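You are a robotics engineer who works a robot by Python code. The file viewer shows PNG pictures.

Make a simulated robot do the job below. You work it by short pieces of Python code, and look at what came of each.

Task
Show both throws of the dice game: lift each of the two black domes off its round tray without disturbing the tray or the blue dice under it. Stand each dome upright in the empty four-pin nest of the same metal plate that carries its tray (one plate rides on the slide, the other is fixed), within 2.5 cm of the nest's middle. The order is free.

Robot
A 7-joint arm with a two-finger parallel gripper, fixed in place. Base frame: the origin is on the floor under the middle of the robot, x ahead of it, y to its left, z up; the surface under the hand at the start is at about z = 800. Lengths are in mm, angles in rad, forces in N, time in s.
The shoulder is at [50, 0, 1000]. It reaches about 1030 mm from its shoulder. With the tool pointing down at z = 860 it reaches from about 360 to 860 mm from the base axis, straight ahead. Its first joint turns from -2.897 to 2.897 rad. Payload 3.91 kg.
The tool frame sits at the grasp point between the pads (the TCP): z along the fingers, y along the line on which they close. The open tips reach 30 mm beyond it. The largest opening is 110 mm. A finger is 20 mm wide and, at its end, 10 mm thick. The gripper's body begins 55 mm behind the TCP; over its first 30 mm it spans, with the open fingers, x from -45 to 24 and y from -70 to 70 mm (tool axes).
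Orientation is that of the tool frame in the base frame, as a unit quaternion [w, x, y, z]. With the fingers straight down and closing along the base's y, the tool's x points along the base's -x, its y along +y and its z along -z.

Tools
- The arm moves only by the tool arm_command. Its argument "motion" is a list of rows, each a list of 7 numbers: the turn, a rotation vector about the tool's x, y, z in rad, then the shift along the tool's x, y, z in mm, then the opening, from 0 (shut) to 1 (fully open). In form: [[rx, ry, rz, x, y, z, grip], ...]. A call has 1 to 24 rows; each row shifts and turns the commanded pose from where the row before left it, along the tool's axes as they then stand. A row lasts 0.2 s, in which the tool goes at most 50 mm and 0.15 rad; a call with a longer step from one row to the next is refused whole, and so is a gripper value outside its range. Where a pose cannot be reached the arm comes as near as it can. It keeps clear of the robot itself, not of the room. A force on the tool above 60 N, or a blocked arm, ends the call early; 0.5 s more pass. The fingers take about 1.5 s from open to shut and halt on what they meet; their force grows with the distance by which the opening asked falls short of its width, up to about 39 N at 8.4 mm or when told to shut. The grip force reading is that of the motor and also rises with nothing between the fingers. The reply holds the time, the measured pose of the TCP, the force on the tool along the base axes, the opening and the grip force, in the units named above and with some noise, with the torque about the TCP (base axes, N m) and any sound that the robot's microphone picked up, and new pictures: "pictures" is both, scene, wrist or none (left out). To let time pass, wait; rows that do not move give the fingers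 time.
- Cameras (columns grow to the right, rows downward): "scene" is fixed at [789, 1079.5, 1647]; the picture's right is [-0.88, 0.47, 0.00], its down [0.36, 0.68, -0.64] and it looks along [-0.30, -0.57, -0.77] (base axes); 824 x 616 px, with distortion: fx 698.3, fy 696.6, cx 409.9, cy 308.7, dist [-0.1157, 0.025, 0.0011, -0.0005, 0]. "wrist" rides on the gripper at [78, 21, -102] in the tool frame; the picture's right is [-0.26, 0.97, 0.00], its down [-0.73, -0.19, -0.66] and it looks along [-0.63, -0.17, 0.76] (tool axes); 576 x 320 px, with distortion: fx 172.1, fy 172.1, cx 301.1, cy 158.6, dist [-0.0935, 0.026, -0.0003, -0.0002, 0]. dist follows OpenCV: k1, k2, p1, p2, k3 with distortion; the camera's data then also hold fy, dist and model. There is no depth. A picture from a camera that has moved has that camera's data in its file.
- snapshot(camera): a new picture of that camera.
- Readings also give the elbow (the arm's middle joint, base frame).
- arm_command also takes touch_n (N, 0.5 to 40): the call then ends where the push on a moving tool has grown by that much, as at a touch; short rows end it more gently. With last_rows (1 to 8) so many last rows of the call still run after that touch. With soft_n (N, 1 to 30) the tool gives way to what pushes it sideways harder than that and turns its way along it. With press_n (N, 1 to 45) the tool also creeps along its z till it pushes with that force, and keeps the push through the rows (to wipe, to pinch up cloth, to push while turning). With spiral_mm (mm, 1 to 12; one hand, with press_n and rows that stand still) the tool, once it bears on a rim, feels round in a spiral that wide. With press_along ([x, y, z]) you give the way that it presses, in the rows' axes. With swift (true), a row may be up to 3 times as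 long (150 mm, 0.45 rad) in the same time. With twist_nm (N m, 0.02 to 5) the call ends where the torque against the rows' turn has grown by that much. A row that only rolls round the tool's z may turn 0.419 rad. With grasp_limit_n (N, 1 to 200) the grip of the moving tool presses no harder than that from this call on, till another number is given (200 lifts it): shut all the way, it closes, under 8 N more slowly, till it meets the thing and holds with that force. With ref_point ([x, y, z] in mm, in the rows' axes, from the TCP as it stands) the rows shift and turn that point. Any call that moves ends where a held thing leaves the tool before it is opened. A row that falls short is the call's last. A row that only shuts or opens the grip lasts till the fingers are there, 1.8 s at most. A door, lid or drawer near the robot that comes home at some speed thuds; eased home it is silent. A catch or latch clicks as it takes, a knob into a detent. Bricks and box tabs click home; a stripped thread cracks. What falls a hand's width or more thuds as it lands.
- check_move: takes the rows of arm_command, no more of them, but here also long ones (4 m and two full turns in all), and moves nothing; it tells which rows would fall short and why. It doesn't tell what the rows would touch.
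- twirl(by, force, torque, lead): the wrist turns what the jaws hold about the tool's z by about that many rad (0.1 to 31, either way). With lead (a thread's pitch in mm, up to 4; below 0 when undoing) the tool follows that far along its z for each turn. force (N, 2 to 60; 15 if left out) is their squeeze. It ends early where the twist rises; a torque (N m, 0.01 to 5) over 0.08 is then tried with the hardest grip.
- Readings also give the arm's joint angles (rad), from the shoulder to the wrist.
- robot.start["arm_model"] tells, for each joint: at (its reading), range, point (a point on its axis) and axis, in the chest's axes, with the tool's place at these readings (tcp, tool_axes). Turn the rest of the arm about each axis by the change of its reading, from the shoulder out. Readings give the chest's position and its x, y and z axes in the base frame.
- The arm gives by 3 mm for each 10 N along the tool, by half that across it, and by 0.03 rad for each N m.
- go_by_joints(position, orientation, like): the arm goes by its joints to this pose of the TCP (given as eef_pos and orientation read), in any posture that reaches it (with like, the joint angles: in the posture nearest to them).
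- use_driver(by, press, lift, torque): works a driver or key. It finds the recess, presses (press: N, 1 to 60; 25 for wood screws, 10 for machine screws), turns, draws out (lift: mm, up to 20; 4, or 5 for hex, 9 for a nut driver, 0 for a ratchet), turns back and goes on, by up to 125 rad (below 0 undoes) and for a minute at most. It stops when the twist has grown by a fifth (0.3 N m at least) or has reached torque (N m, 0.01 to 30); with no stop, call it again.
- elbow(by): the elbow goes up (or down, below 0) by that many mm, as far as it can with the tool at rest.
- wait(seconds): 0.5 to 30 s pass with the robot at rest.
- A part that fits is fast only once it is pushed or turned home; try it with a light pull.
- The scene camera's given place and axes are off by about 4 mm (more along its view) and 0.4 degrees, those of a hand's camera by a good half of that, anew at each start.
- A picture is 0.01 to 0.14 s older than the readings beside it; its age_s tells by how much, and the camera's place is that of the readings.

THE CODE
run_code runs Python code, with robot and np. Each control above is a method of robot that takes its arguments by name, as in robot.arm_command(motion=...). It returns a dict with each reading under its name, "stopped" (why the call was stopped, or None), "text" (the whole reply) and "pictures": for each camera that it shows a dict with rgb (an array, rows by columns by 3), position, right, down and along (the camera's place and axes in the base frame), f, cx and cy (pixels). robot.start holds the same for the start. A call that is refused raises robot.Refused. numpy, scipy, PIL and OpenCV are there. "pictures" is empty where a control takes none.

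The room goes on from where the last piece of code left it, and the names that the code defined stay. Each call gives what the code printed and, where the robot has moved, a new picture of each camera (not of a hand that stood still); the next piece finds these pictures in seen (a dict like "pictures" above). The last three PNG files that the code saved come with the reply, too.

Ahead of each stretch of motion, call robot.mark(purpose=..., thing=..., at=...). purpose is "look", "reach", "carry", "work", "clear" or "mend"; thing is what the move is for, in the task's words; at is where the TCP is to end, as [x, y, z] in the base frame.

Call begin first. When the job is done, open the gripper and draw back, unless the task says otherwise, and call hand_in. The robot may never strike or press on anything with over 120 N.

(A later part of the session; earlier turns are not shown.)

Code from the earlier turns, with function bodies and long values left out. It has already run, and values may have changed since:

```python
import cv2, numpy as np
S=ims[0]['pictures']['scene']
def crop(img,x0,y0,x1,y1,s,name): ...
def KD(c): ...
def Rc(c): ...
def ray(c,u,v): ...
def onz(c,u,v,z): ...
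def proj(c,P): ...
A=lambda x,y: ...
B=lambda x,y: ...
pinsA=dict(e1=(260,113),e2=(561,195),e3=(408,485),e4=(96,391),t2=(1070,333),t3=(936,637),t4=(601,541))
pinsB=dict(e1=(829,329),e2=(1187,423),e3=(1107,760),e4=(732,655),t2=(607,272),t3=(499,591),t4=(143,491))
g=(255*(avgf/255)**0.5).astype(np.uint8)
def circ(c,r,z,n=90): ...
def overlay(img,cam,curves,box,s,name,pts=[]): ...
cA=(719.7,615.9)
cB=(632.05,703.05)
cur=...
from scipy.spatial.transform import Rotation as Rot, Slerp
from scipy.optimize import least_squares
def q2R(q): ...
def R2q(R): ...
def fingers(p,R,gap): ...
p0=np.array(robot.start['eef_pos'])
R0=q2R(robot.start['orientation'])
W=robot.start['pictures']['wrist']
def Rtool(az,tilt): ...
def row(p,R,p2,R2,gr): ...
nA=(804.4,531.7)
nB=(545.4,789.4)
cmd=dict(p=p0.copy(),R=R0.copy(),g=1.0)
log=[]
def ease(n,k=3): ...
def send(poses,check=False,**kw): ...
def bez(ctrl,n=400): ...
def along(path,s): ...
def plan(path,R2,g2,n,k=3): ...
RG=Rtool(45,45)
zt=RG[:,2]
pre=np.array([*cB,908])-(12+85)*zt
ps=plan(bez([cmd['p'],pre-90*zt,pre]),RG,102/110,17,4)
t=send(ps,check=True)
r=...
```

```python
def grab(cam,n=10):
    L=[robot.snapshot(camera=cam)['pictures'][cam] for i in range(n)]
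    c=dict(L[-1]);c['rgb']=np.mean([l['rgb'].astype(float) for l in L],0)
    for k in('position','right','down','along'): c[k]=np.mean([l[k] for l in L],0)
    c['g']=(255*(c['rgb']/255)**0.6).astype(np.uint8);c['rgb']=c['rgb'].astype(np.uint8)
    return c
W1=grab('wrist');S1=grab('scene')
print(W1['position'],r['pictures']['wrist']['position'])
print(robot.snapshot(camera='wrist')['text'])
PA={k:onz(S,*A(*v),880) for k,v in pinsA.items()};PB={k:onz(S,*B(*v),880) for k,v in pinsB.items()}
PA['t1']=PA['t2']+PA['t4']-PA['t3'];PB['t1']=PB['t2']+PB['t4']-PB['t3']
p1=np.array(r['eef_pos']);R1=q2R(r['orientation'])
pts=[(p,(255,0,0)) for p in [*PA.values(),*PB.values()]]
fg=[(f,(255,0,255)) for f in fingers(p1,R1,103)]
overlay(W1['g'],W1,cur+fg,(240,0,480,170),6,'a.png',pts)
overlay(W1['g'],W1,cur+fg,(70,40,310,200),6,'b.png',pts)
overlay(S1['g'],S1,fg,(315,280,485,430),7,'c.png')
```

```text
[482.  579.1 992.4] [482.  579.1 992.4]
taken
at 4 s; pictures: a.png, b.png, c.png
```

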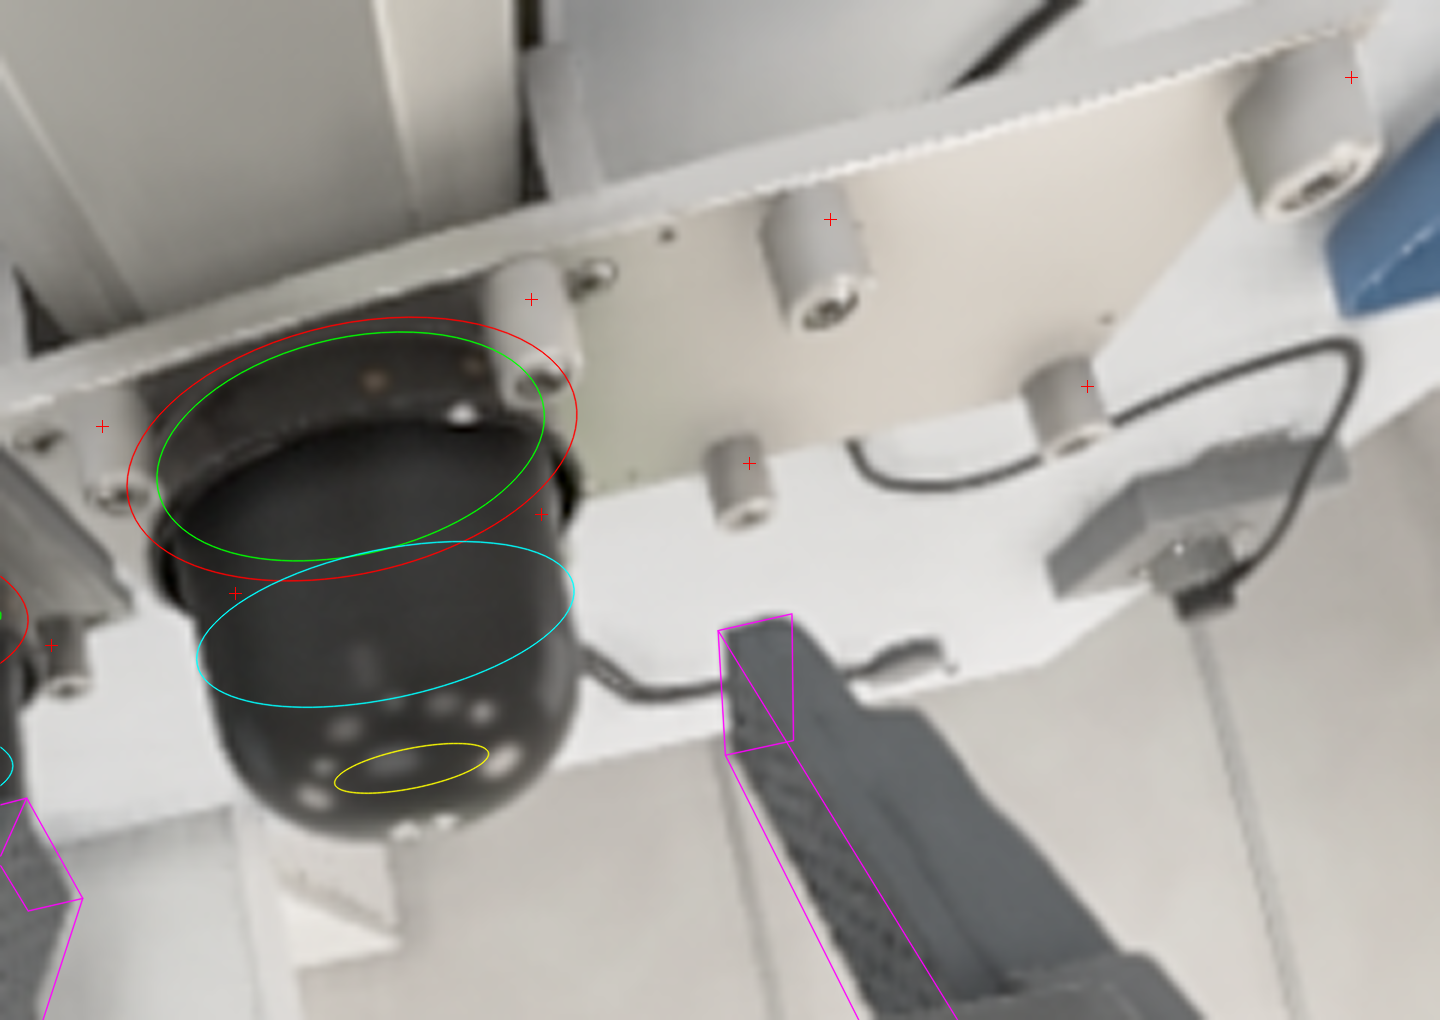

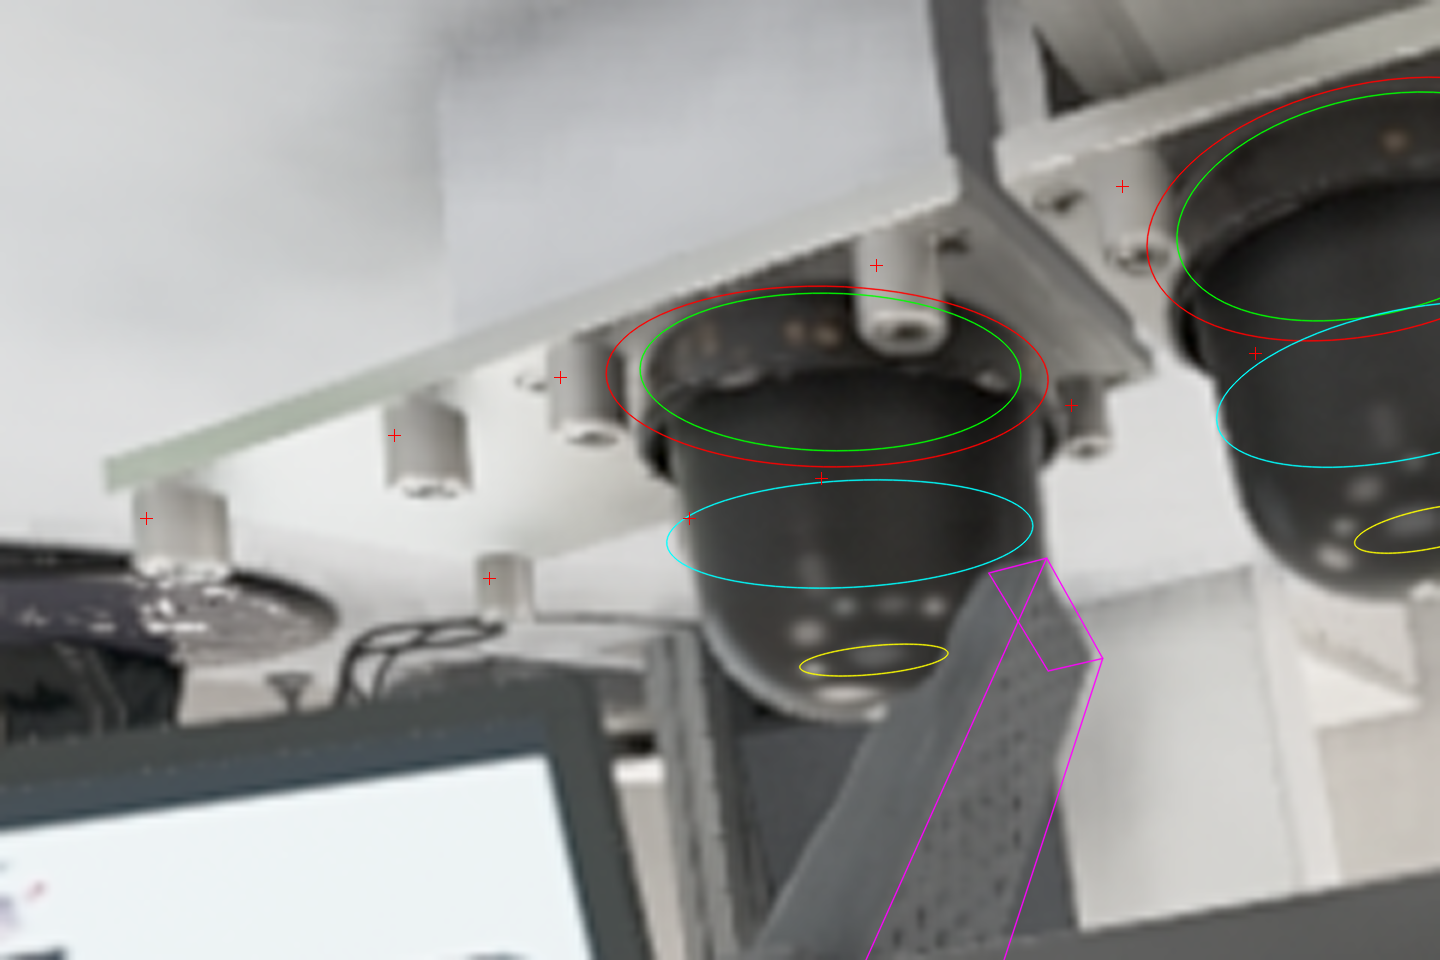

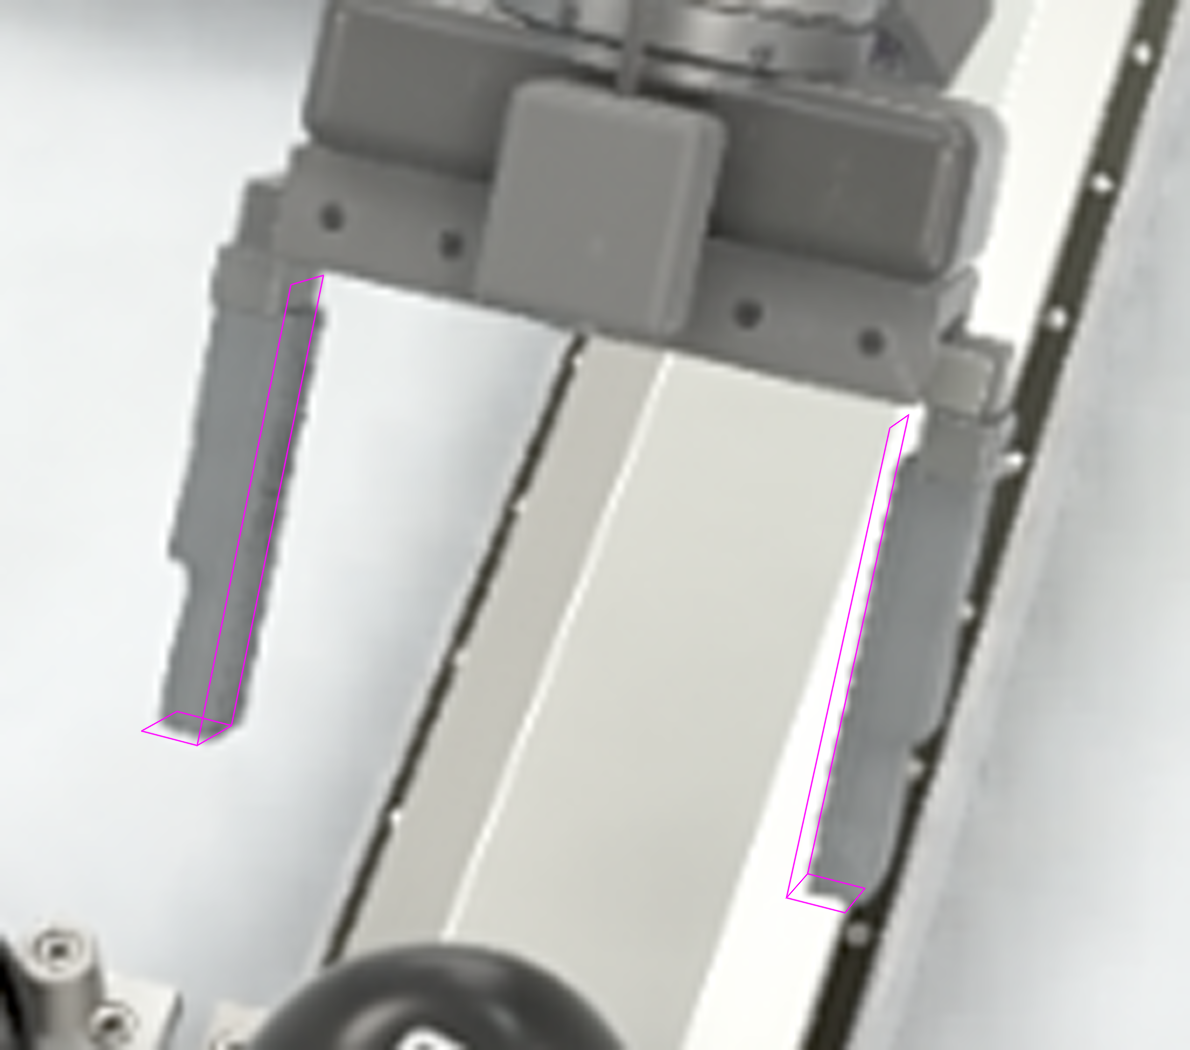

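```python
def px(x,y,x0,y0,s): return (x0+(x+.5)/s-.5,y0+(y+.5)/s-.5)
obs=[]  # cam key, point key, pixel
for k,v in pinsA.items(): obs.append(('S','A'+k,A(*v)))
for k,v in pinsB.items(): obs.append(('S','B'+k,B(*v)))
for k,v in dict(Bt1=(119,495),Bt2=(541,383),Be1=(829,311),Be2=(1318,184),Be3=(1076,442),Be4=(748,516),At3=(66,687)).items(): obs.append(('W1',k,px(*v,240,0,6)))
for k,v in dict(At2=(906,332),At1=(593,437),Ae2=(431,490),Ae1=(186,573)).items(): obs.append(('W1',k,px(*v,70,40,6)))
# plate-level marks
obs+=[('S','h1',B(726,328)),('W1','h1',px(667,235,240,0,6)),('S','h2',B(1130,708)),('W1','h2',px(1106,319,240,0,6)),('S','h3',B(617,665)),('W1','h3',px(633,476,240,0,6)),('S','h4',B(657,332)),('W1','h4',px(590,278,240,0,6)),('S','h5',A(1114,398)),('W1','h5',px(948,243,70,40,6))]
cams=dict(S=S,W1=W1)
def tri(L):
    M=np.zeros((3,3));b=np.zeros(3)
    for c,uv in L:
        d=ray(c,*uv);Q=np.eye(3)-np.outer(d,d);M+=Q;b+=Q@c['position']
    P=np.linalg.solve(M,b)
    return P,[np.cross(ray(c,*uv),np.cross(ray(c,*uv),P-c['position'])) for c,uv in L]
for k in sorted({o[1] for o in obs}):
    L=[(cams[c],uv) for c,kk,uv in obs if kk==k]
    if len(L)>1: print(k,*tri(L))
crop(W1['g'],170,90,450,230,5,'a.png')
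```

```text
Ae1 [804.2 485.7 891.9] [array([ 0.1,  1.4, -1.1]), array([-0.1, -1.4,  1.1])]
Ae2 [752.1 537.5 891. ] [array([-0.1,  1. , -0.7]), array([ 0.1, -1. ,  0.7])]
At2 [668.7 621.  890.9] [array([-0.5,  0.9, -0.5]), array([ 0.5, -0.9,  0.5])]
At3 [721.2 672.8 889.9] [array([-0.6,  1. , -0.5]), array([ 0.6, -1. ,  0.5])]
Be1 [550.  740.6 891. ] [array([-1.1,  0.5,  0.1]), array([ 1.1, -0.5, -0.1])]
Be2 [497.6 793.2 890.5] [array([-1. ,  0.2,  0.3]), array([ 1. , -0.2, -0.3])]
Be3 [550.  845.3 889.8] [array([-1.2,  0.4,  0.3]), array([ 1.2, -0.4, -0.3])]
Be4 [601.9 792.4 890. ] [array([-1.1,  0.7,  0. ]), array([ 1.1, -0.7, -0. ])]
Bt2 [583.2 707.4 890.8] [array([-1. ,  0.8, -0.1]), array([ 1. , -0.8,  0.1])]
h1 [563.1 722.2 873.3] [array([-1.2,  0.7,  0. ]), array([ 1.2, -0.7, -0. ])]
h2 [535.2 833.2 873.3] [array([-1.4,  0.5,  0.3]), array([ 1.4, -0.5, -0.3])]
h3 [618.7 777.1 873.3] [array([-1.2,  0.8, -0. ]), array([ 1.2, -0.8,  0. ])]
h4 [575.9 716.5 873.6] [array([-0.8,  0.5, -0. ]), array([ 0.8, -0.5,  0. ])]
h5 [664.4 629.7 874. ] [array([-0.6,  1.1, -0.5]), array([ 0.6, -1.1,  0.5])]
at 4 s; pictures: a.png
```

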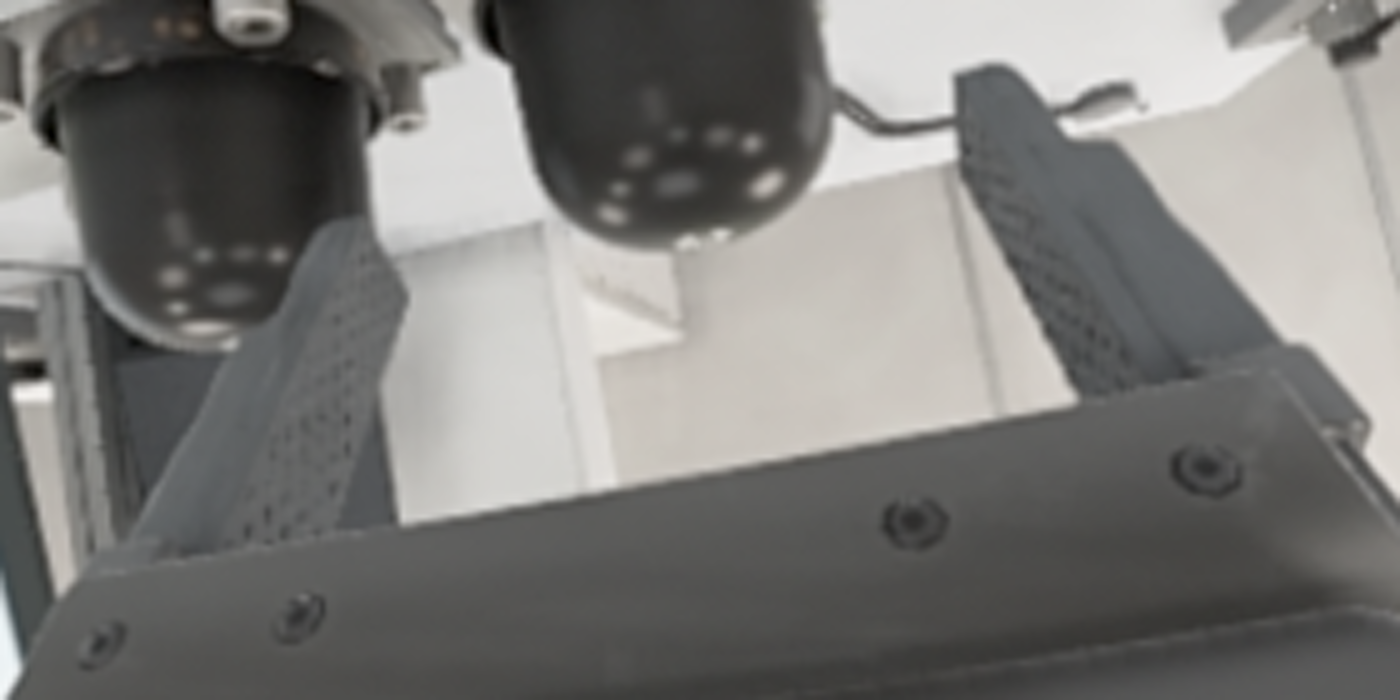

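```python
def adj(c,d):
    c=dict(c);R=Rc(c);c['position']=np.array(c['position'])+R.T@d[:3]
    R2=Rot.from_rotvec(d[3:6]/1000).as_matrix()@R
    c['right'],c['down'],c['along']=R2;return c
keys=sorted({o[1] for o in obs})
sS=[px(*v,315,280,7) for v in [(332,217),(452,244),(748,314),(870,342)]]
sW=[px(*v,170,90,5) for v in [(102,644),(301,617),(914,520),(1207,467)]]
fW=[px(*v,170,90,5) for v in [(954,76),(962,178),(364,215),(409,293)]]
fS=[px(*v,315,280,7) for v in [(210,740),(160,727),(807,888),(858,903)]]
f0=[px(*v,630,0,6) for v in [(150,671),(124,650),(473,920),(502,943)]]
def res(x):
    dS,dW=x[:6],x[6:12];y1,y2,xs,zs,zp,zl,hw,hg,th,zt_=x[12:22];X=x[22:].reshape(-1,2)
    C=dict(S=adj(S,dS),W1=adj(W1,dW));o=[]
    o+=list(dS/[3,3,5,5,5,5]);o+=list(dW/[1.5,1.5,2.5,3,3,3])
    o+=[(hw-9.5)/1,(hg-51.5)/.7,(th-9)/1,(zt_-30)/.7]
    P={k:np.r_[X[i],zl if k[0]=='h' else zp] for i,k in enumerate(keys)}
    for c,k,uv in obs: o+=list((proj(C[c],P[k])[0]-uv)/.35)
    for n in('At','Ae','Bt','Be'): o+=list((P[n+'1']+P[n+'3']-P[n+'2']-P[n+'4'])[:2]/.2)
    T=lambda Q:np.array(Q)@R1.T+p1
    o+=list(((proj(C['S'],T([[-xs,y,zs] for y in(-y2,-y1,y1,y2)]))-sS)/.4).ravel())
    o+=list(((proj(C['W1'],T([[xs,y,zs] for y in(-y2,-y1,y1,y2)]))-sW)/.6).ravel())
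    o+=list(((proj(C['W1'],T([[hw,hg,zt_],[-hw,hg,zt_],[hw,-hg,zt_],[-hw,-hg,zt_]]))-fW)/.7).ravel())
    o+=list(((proj(C['S'],T([[-hw,-hg,zt_],[-hw,-hg-th,zt_],[-hw,hg,zt_],[-hw,hg+th,zt_]]))-fS)/.7).ravel())
    h=hg+3.4
    o+=list(((proj(C['S'],np.array([[-hw,-h,zt_],[-hw,-h-th,zt_],[-hw,h,zt_],[-hw,h+th,zt_]])@R0.T+p0)-f0)/1).ravel())
    return np.array(o)
X0=[]
for k in keys:
    c,_,uv=[o for o in obs if o[1]==k][0];X0+=list(onz(cams[c],*uv,873.5 if k[0]=='h' else 890.5)[:2])
sol=least_squares(res,np.r_[np.zeros(12),25,45,18,-62,890.5,873.5,10,51.5,10,30,X0])
x=sol.x;print(x[:6],x[6:12],x[12:22],'rms',np.sqrt(np.mean(sol.fun**2)));print(sol.fun[-40:])
PP={k:x[22:].reshape(-1,2)[i] for i,k in enumerate(keys)}
cen={n:np.mean([PP[n+str(i)] for i in(1,2,3,4)],0) for n in('At','Ae','Bt','Be')};print(cen)
dS,dW=x[:6].copy(),x[6:12].copy()
Sa=adj(S1,dS);Wa=adj(W1,dW)
for z in(948,950,952,954):print(z,onz(Sa,*A(794,277),z),onz(Sa,*B(367,227),z))
cur=[]
for c in (cen['At'],cen['Bt']):
    cur+=[(circ(c,44.5,892),(255,0,0)),(circ(c,39,892),(0,255,0)),(circ(c,38,910),(0,255,0)),(circ(c,36.5,925),(0,255,255)),(circ(c,12,952),(255,255,0))]
pts=[(np.r_[v,x[16]],(255,0,0)) for k,v in PP.items() if k[0]!='h']
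overlay(Wa['g'],Wa,cur,(160,35,360,175),7,'a.png',pts)
overlay(Sa['g'],Sa,cur,(235,378,430,508),7,'b.png',pts)
```

```text
[-1.   1.1 -9.5 -1.8  1.3 -1.9] [-0.4 -0.2  0.1  2.9 -3.3 -3.3] [ 25.2  46.   23.9 -64.3 890.3 873.2   9.6  52.5   9.1  29.8] rms 0.5148446950004855
[ 0.2 -0.2  0.2  0.1 -0.  -0.2  0.7  0.1 -0.1  0.1 -0.1 -0.1  0.1 -0.1
 -0.3 -0.1 -0.1 -0.6 -0.9 -1.1  0.5  0.7  0.6  1.4  0.1 -0.1  0.  -0.1
 -0.4  0.7 -0.   0.4 -0.  -0.6  0.2 -0.3  0.1 -0.3 -0.1 -0.5]
{'At': array([724.6, 621.2]), 'Ae': array([809.1, 537. ]), 'Bt': array([637.4, 707.9]), 'Be': array([551.3, 794.4])}
948 [724.3 618.4 948. ] [636.5 706.2 948. ]
950 [724.4 619.7 950. ] [636.9 707.2 950. ]
952 [724.6 621.  952. ] [637.4 708.3 952. ]
954 [724.8 622.3 954. ] [637.8 709.4 954. ]
at 4 s; pictures: a.png, b.png
```

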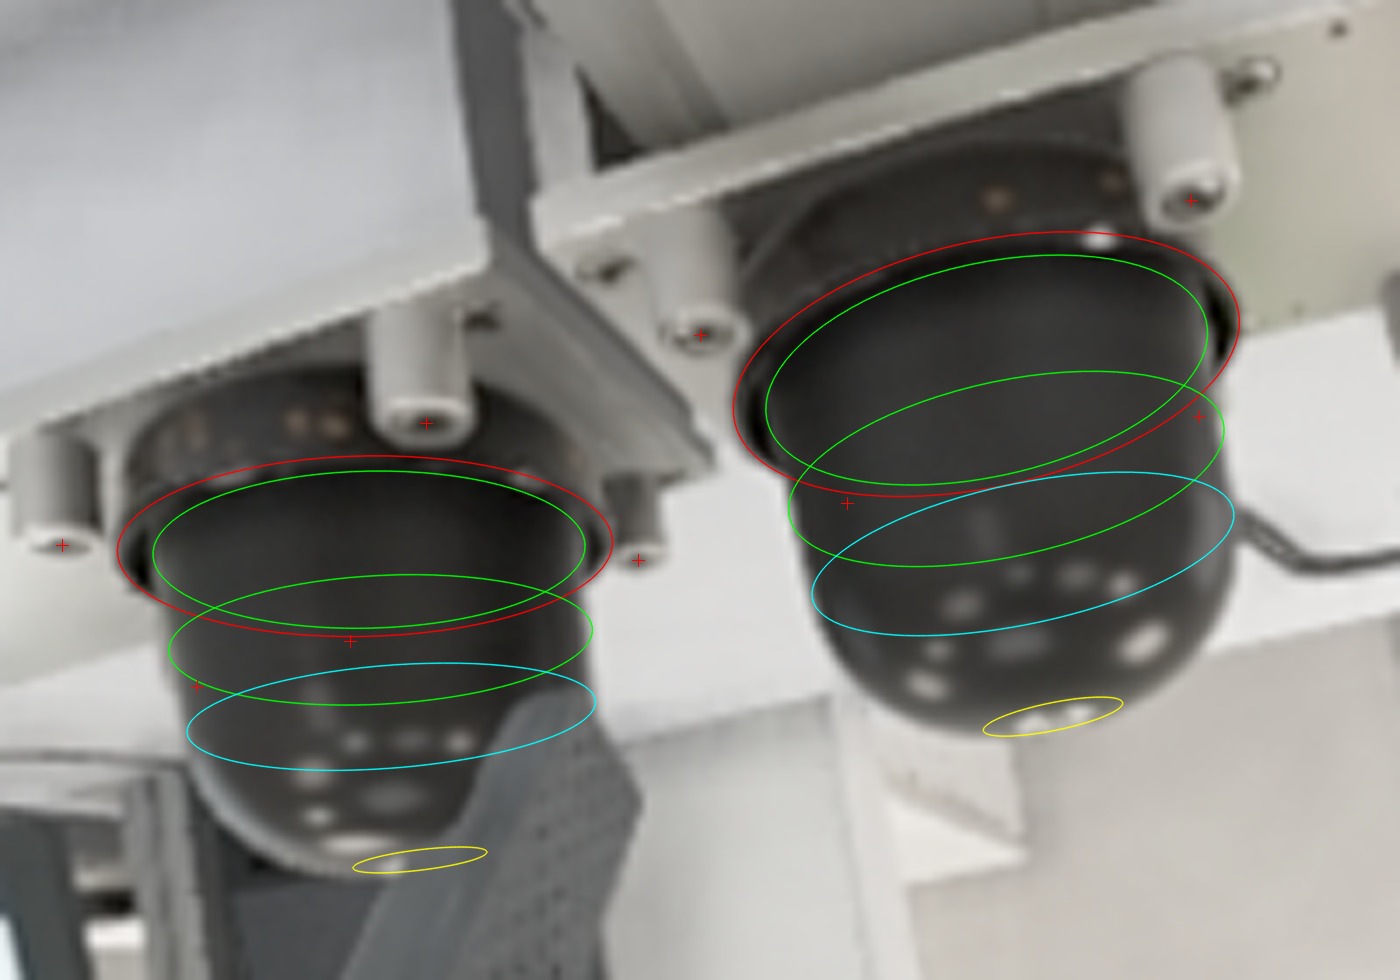

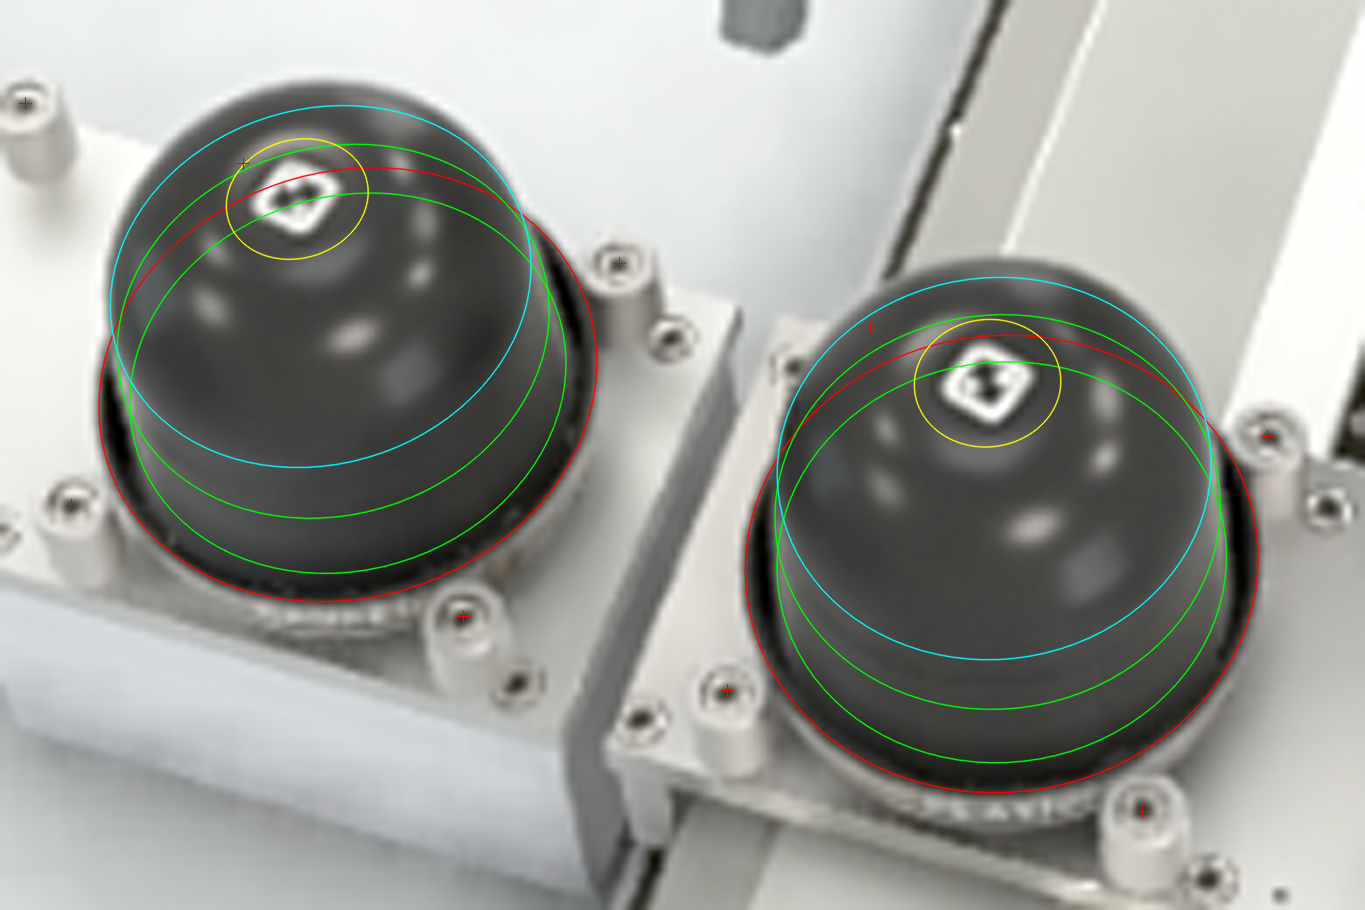

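```python
cmd.update(p=p1.copy(),R=R1.copy())
GZ=919
gB=np.r_[cen['Bt'],GZ]-12*zt
ps=plan(bez([cmd['p'],gB-30*zt,gB]),RG,94/110,7,3)
t=send(ps,check=True);print(t)
if 'every row' in t:
    robot.mark(purpose='reach',thing='black dome on the slide plate',at=[float(a) for a in gB])
    r=send(ps,grasp_limit_n=18)
    def view(r,extra=[],wbox=(150,30,480,230),sbox=(290,370,480,520)):
        global Wn,Sn
        Wn=adj(grab('wrist',6),dW);Sn=adj(grab('scene',6),dS)
        fg=[(f,(255,0,255)) for f in fingers(np.array(r['eef_pos']),q2R(r['orientation']),r['finger_gap']+1.5)]
        overlay(Wn['g'],Wn,extra+fg,wbox,4,'a.png',pts);overlay(Sn['g'],Sn,extra+fg,sbox,6,'b.png',pts)
    view(r,cur)
```

```text
max step 19.159614121048918 0.0010313633714326793
every row is in reach
time: 5.6
eef_pos: [629.2, 701.8, 928.1]
orientation: [0.353, -0.353, 0.853, 0.151]
wrist_force: [0.4, -0.6, 0.2]
moment: [0.01, 0.01, -0.01]
finger_gap: 95.0
finger_force: 0.0
joint angles: [-0.855, 1.025, 0.093, 0.929, -0.326, 0.419, 0.332]
elbow: [296.2, 290.3, 1184.3]
joints allow a turn about the tool's z of: [3.316, -3.665]
chest position: [-0.3, 0.1, 1000.1]
chest axes: [[1.0, 0.0, -0.0001], [0.0, 1.0, -0.0001], [0.0001, 0.0001, 1.0]]
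aim [631.4 701.9 927.5] err [-2.2 -0.1  0.6] rot err mrad [7.9 3.9 2.8]
at 6 s; pictures: scene, wrist, a.png, b.png
```

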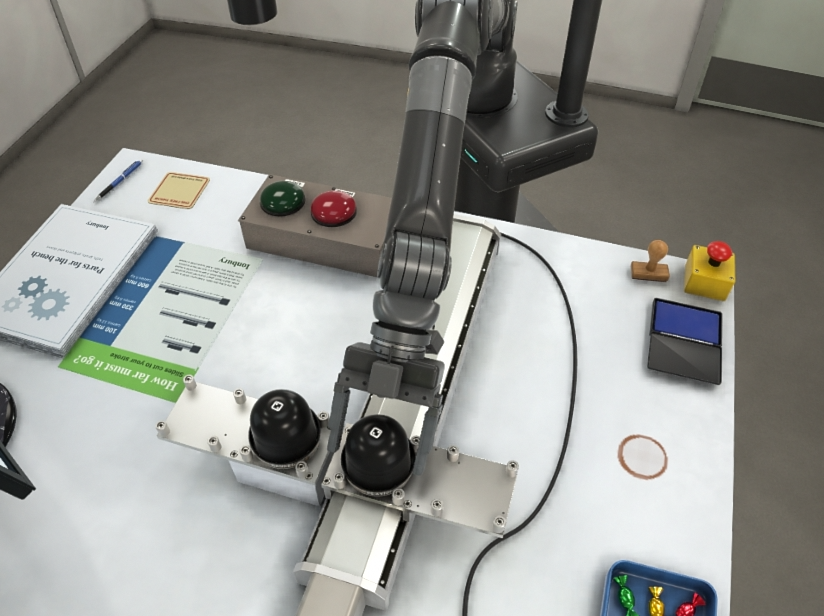

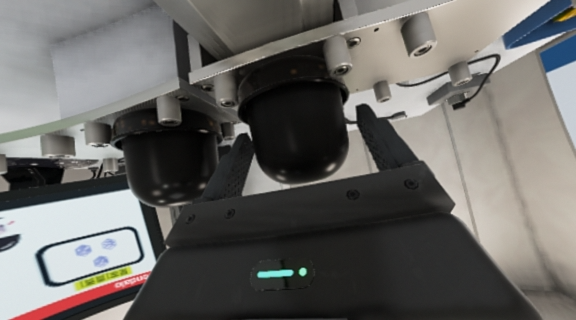

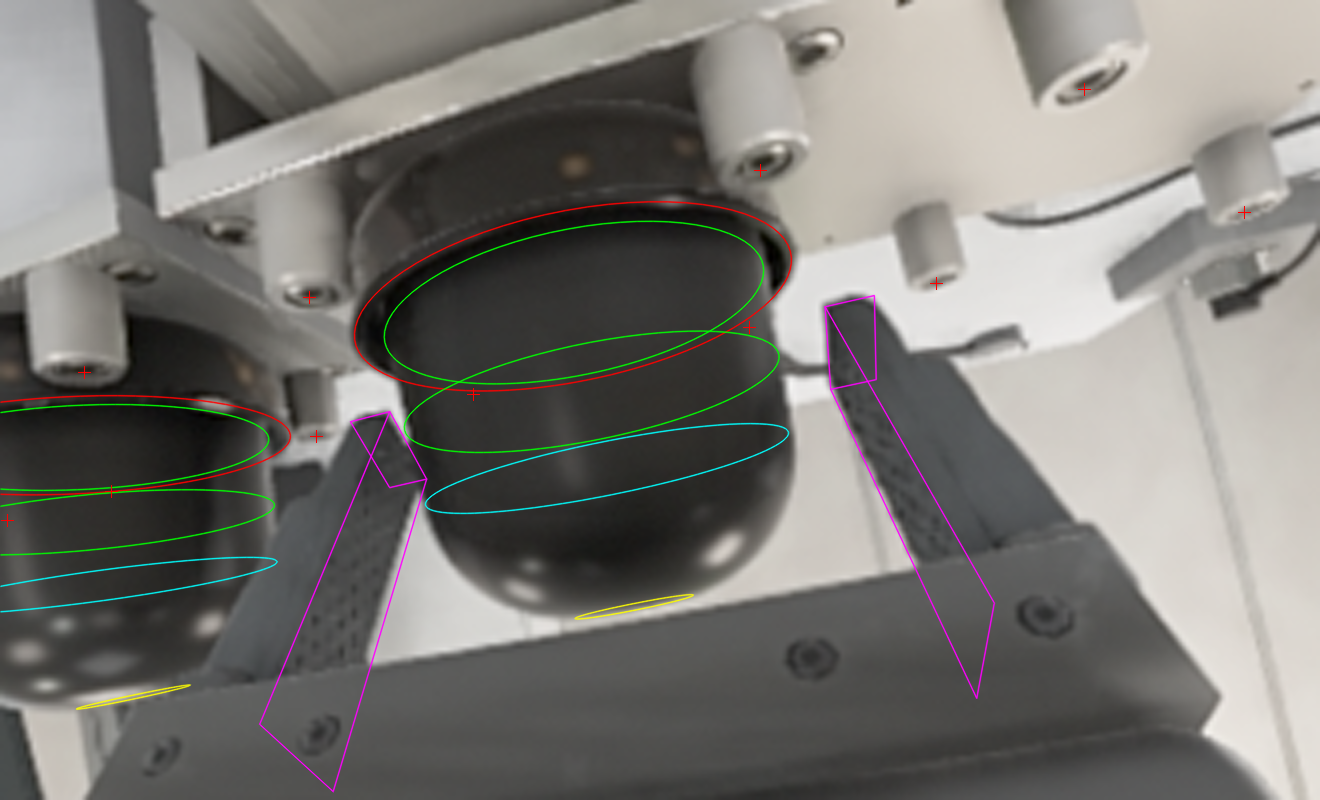

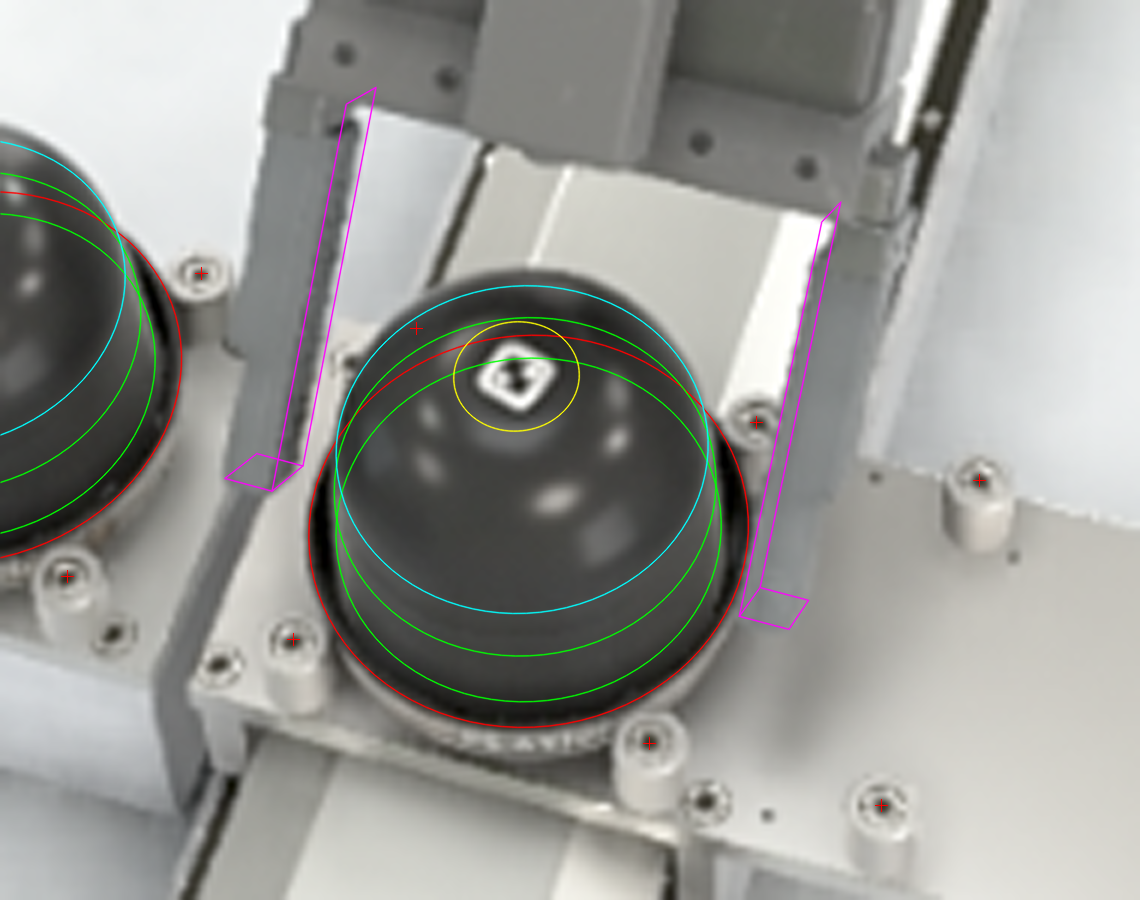

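```python
def relfix(Wc,ob):
    def f(d):
        Rr=Rot.from_rotvec(d[3:]/1000).as_matrix();o=list(d[3:]/3)
        for k,uv in ob.items():
            P=Rr@(np.r_[PP[k],890.3]-Wc['position'])+Wc['position']+d[:3];o+=list((proj(Wc,P)[0]-uv)/.4)
        return o
    s=least_squares(f,np.zeros(6));d=s.x;print('fix',d,'rms',np.std(s.fun))
    return lambda P:Rot.from_rotvec(d[3:]/1000).as_matrix()@(P-Wc['position'])+Wc['position']+d[:3]
F=relfix(Wn,{k:px(*v,150,30,4) for k,v in dict(Bt1=(311,293),Bt2=(767,161),Be1=(1095,77),At2=(84,372),At3=(314,434),Be4=(938,280),Be3=(1249,209)).items()})
p2=np.array(r['eef_pos']);R2=q2R(r['orientation'])
print(R2.T@(F(np.r_[cen['Bt'],GZ])-p2))
# outline of the wall: tangent bearings seen from the wrist camera
def bearing(Wc,uvs,c):
    o=Wc['position'][:2];res=[]
    for uv in uvs:
        d=ray(Wc,*uv);h=d[:2]/np.linalg.norm(d[:2]);v=np.array(c)-o
        res.append((h[1]*v[0]-h[0]*v[1],Wc['position'][2]+d[2]/np.linalg.norm(d[:2])*(h@v)))
    return np.array(res)
def edges(Wc,c,zs):
    from scipy.ndimage import map_coordinates
    im=Wc['rgb'].mean(2);v=np.array(c)-Wc['position'][:2];D=np.linalg.norm(v);h=v/D;n=np.array([-h[1],h[0]])
    for z in zs:
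        o=[]
        for sg in(-1,1):
            rr=np.arange(20,46,.1);P=np.array([np.r_[c+q*(sg*n*np.sqrt(1-(q/D)**2)-h*q/D),z] for q in rr]);uv=proj(Wc,P)
            val=map_coordinates(im,[uv[:,1],uv[:,0]],order=3);o.append(rr[np.argmax(np.gradient(val))])
        print(z,np.array(o),'off',round((o[1]-o[0])/2,2),'R',round(sum(o)/2,1))
edges(Wn,cen['Bt'],range(900,945,4))
```

```text
fix [-1.9  0.3 -0.3 -2.1 -3.7 -2.5] rms 0.9824765228263969
[ 0.2 -0.5 12.8]
900 [38.2 39.9] off 0.85 R 39.1
904 [37.9 38.2] off 0.15 R 38.1
908 [37.7 38.2] off 0.25 R 38.0
912 [37.5 40.5] off 1.5 R 39.0
916 [37.3 38.2] off 0.45 R 37.8
920 [37.2 38. ] off 0.4 R 37.6
924 [37.1 37.5] off 0.2 R 37.3
928 [36.7 37.2] off 0.25 R 37.0
932 [35.7 36.3] off 0.3 R 36.0
936 [34.2 34.7] off 0.25 R 34.5
940 [31.8 32.2] off 0.2 R 32.0
944 [28.1 28.6] off 0.25 R 28.4
at 6 s; pictures: none, as the robot has not moved
```

```python
yt=RG[:,1]
P=cmd['p']-1.0*yt
robot.mark(purpose='reach',thing='black dome on the slide plate',at=[float(a) for a in gB])
r=send([(P,RG,88/110),(P,RG,0),(P,RG,0),(P,RG,0)],grasp_limit_n=18)
view(r,cur)
```

```text
time: 7.7
eef_pos: [629.8, 700.2, 929.3]
orientation: [0.352, -0.354, 0.853, 0.151]
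wrist_force: [0.0, 0.4, 0.0]
mean force: [0.07, 0.03, -0.23]
moment: [-0.02, 0.01, -0.01]
finger_gap: 74.8
finger_force: 14.9
joint angles: [-0.853, 1.021, 0.093, 0.934, -0.326, 0.419, 0.33]
elbow: [296.5, 286.0, 1185.2]
joints allow a turn about the tool's z of: [3.316, -3.665]
chest position: [-0.3, 0.1, 1000.1]
chest axes: [[1.0, 0.0, -0.0001], [0.0, 1.0, -0.0001], [0.0001, 0.0001, 1.0]]
aim [632.1 701.2 927.5] err [-2.3 -1.   1.8] rot err mrad [6.5 5.4 4.8]
at 8 s; pictures: scene, wrist, a.png, b.png
```

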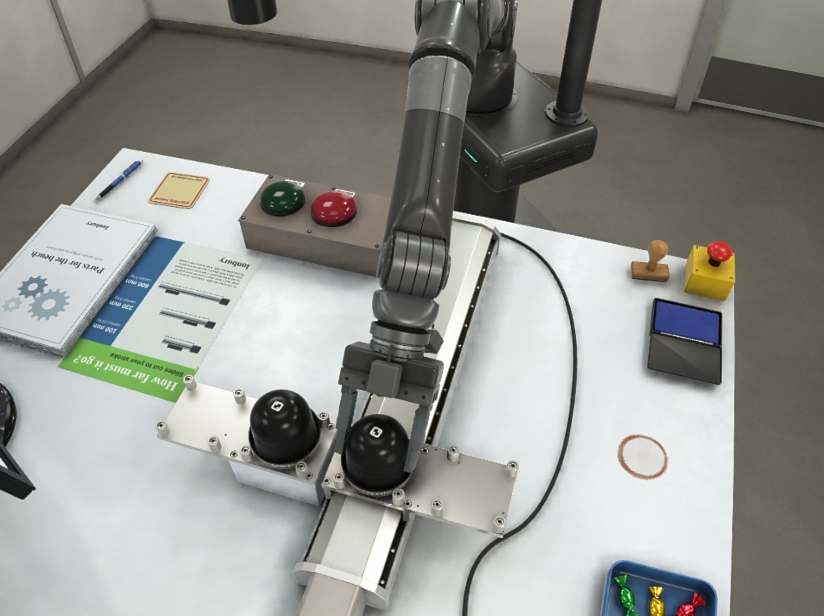

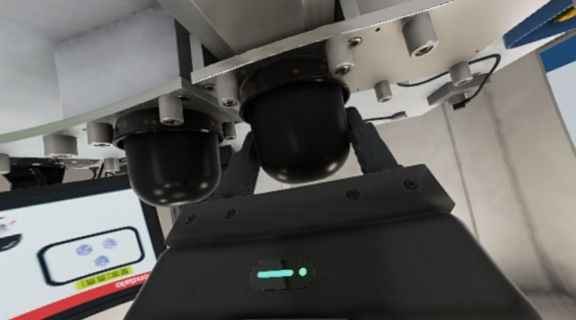

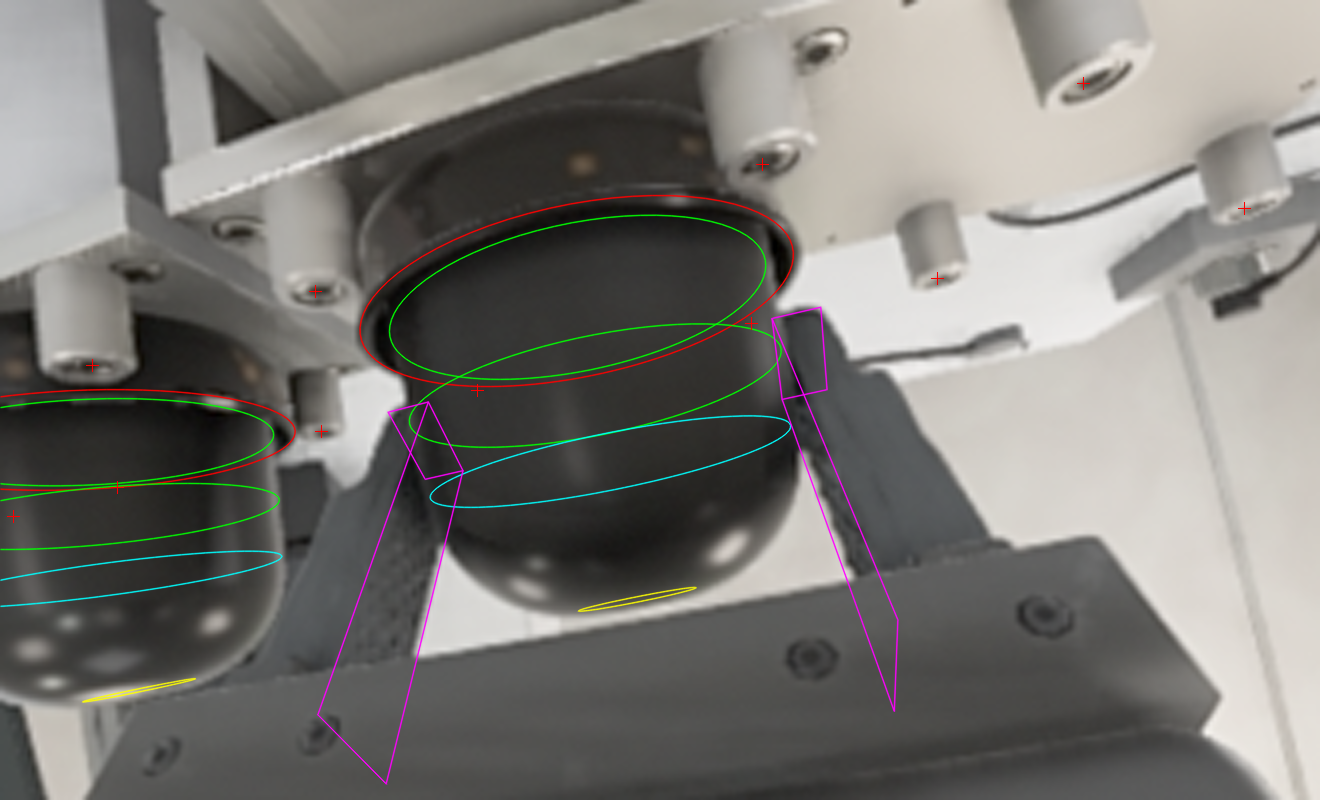

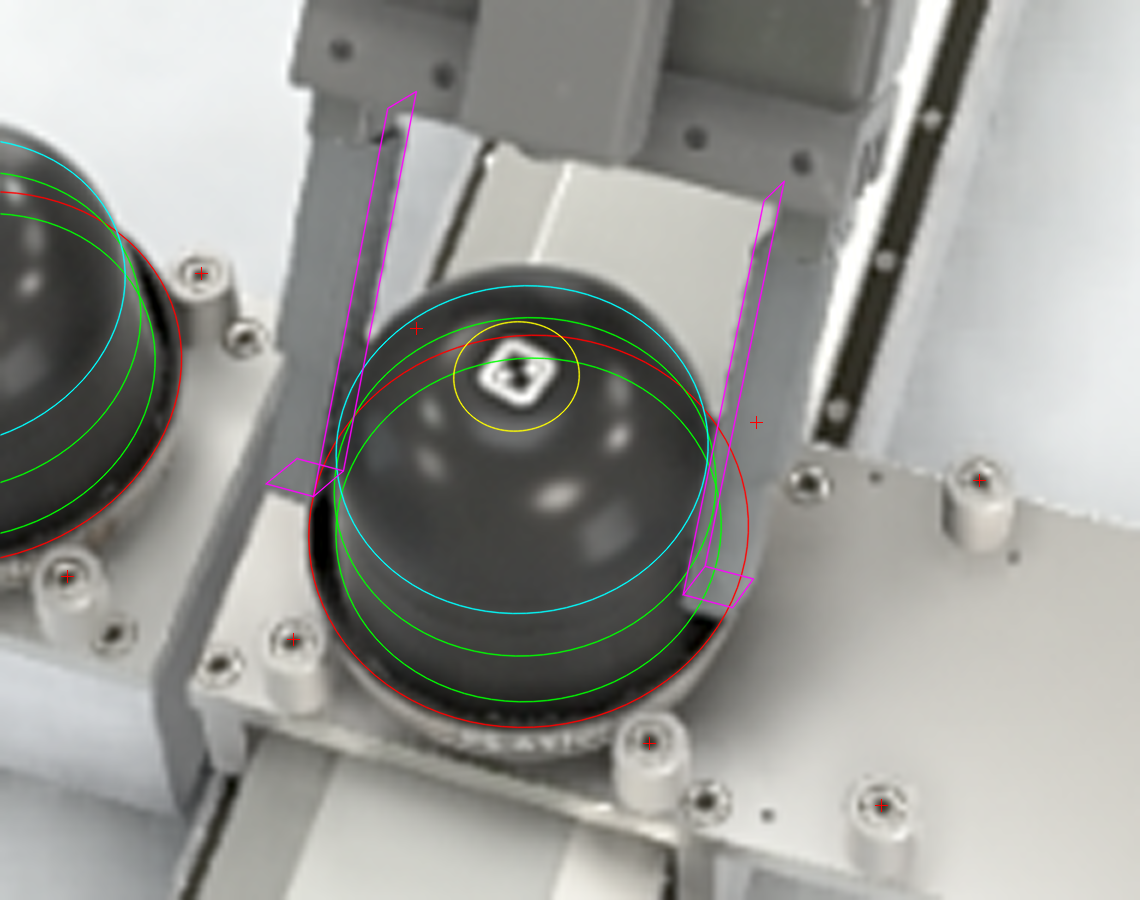

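```python
def sync(n=1):
    cmd['p']=np.array(log[-1]['eef_pos']);cmd['R']=Rot.from_matrix([q2R(l['orientation']) for l in log[-n:]]).mean().as_matrix()
sync(2);holdB=cmd['p'].copy();RH=cmd['R'].copy()
up=holdB+[0,0,48]
ps=plan(bez([holdB,up]),RH,0,8,4)
robot.mark(purpose='carry',thing='black dome on the slide plate',at=[float(a) for a in up])
r=send(ps)
view(r,[],wbox=(150,0,480,200),sbox=(300,360,530,545))
```

```text
time: 9.6
eef_pos: [631.0, 701.0, 977.3]
orientation: [0.352, -0.354, 0.853, 0.151]
wrist_force: [-0.3, 0.9, -0.3]
moment: [-0.03, 0.0, 0.02]
finger_gap: 74.8
finger_force: 15.3
joint angles: [-0.846, 0.984, 0.117, 0.885, -0.314, 0.506, 0.3]
elbow: [295.1, 278.6, 1203.6]
joints allow a turn about the tool's z of: [3.316, -3.665]
chest position: [-0.3, 0.1, 1000.1]
chest axes: [[1.0, 0.0, -0.0001], [0.0, 1.0, -0.0001], [0.0001, 0.0001, 1.0]]
aim [629.8 700.2 977.3] err [1.2 0.8 0. ] rot err mrad [-0.7  0.7  1. ]
at 10 s; pictures: scene, wrist, a.png, b.png
```

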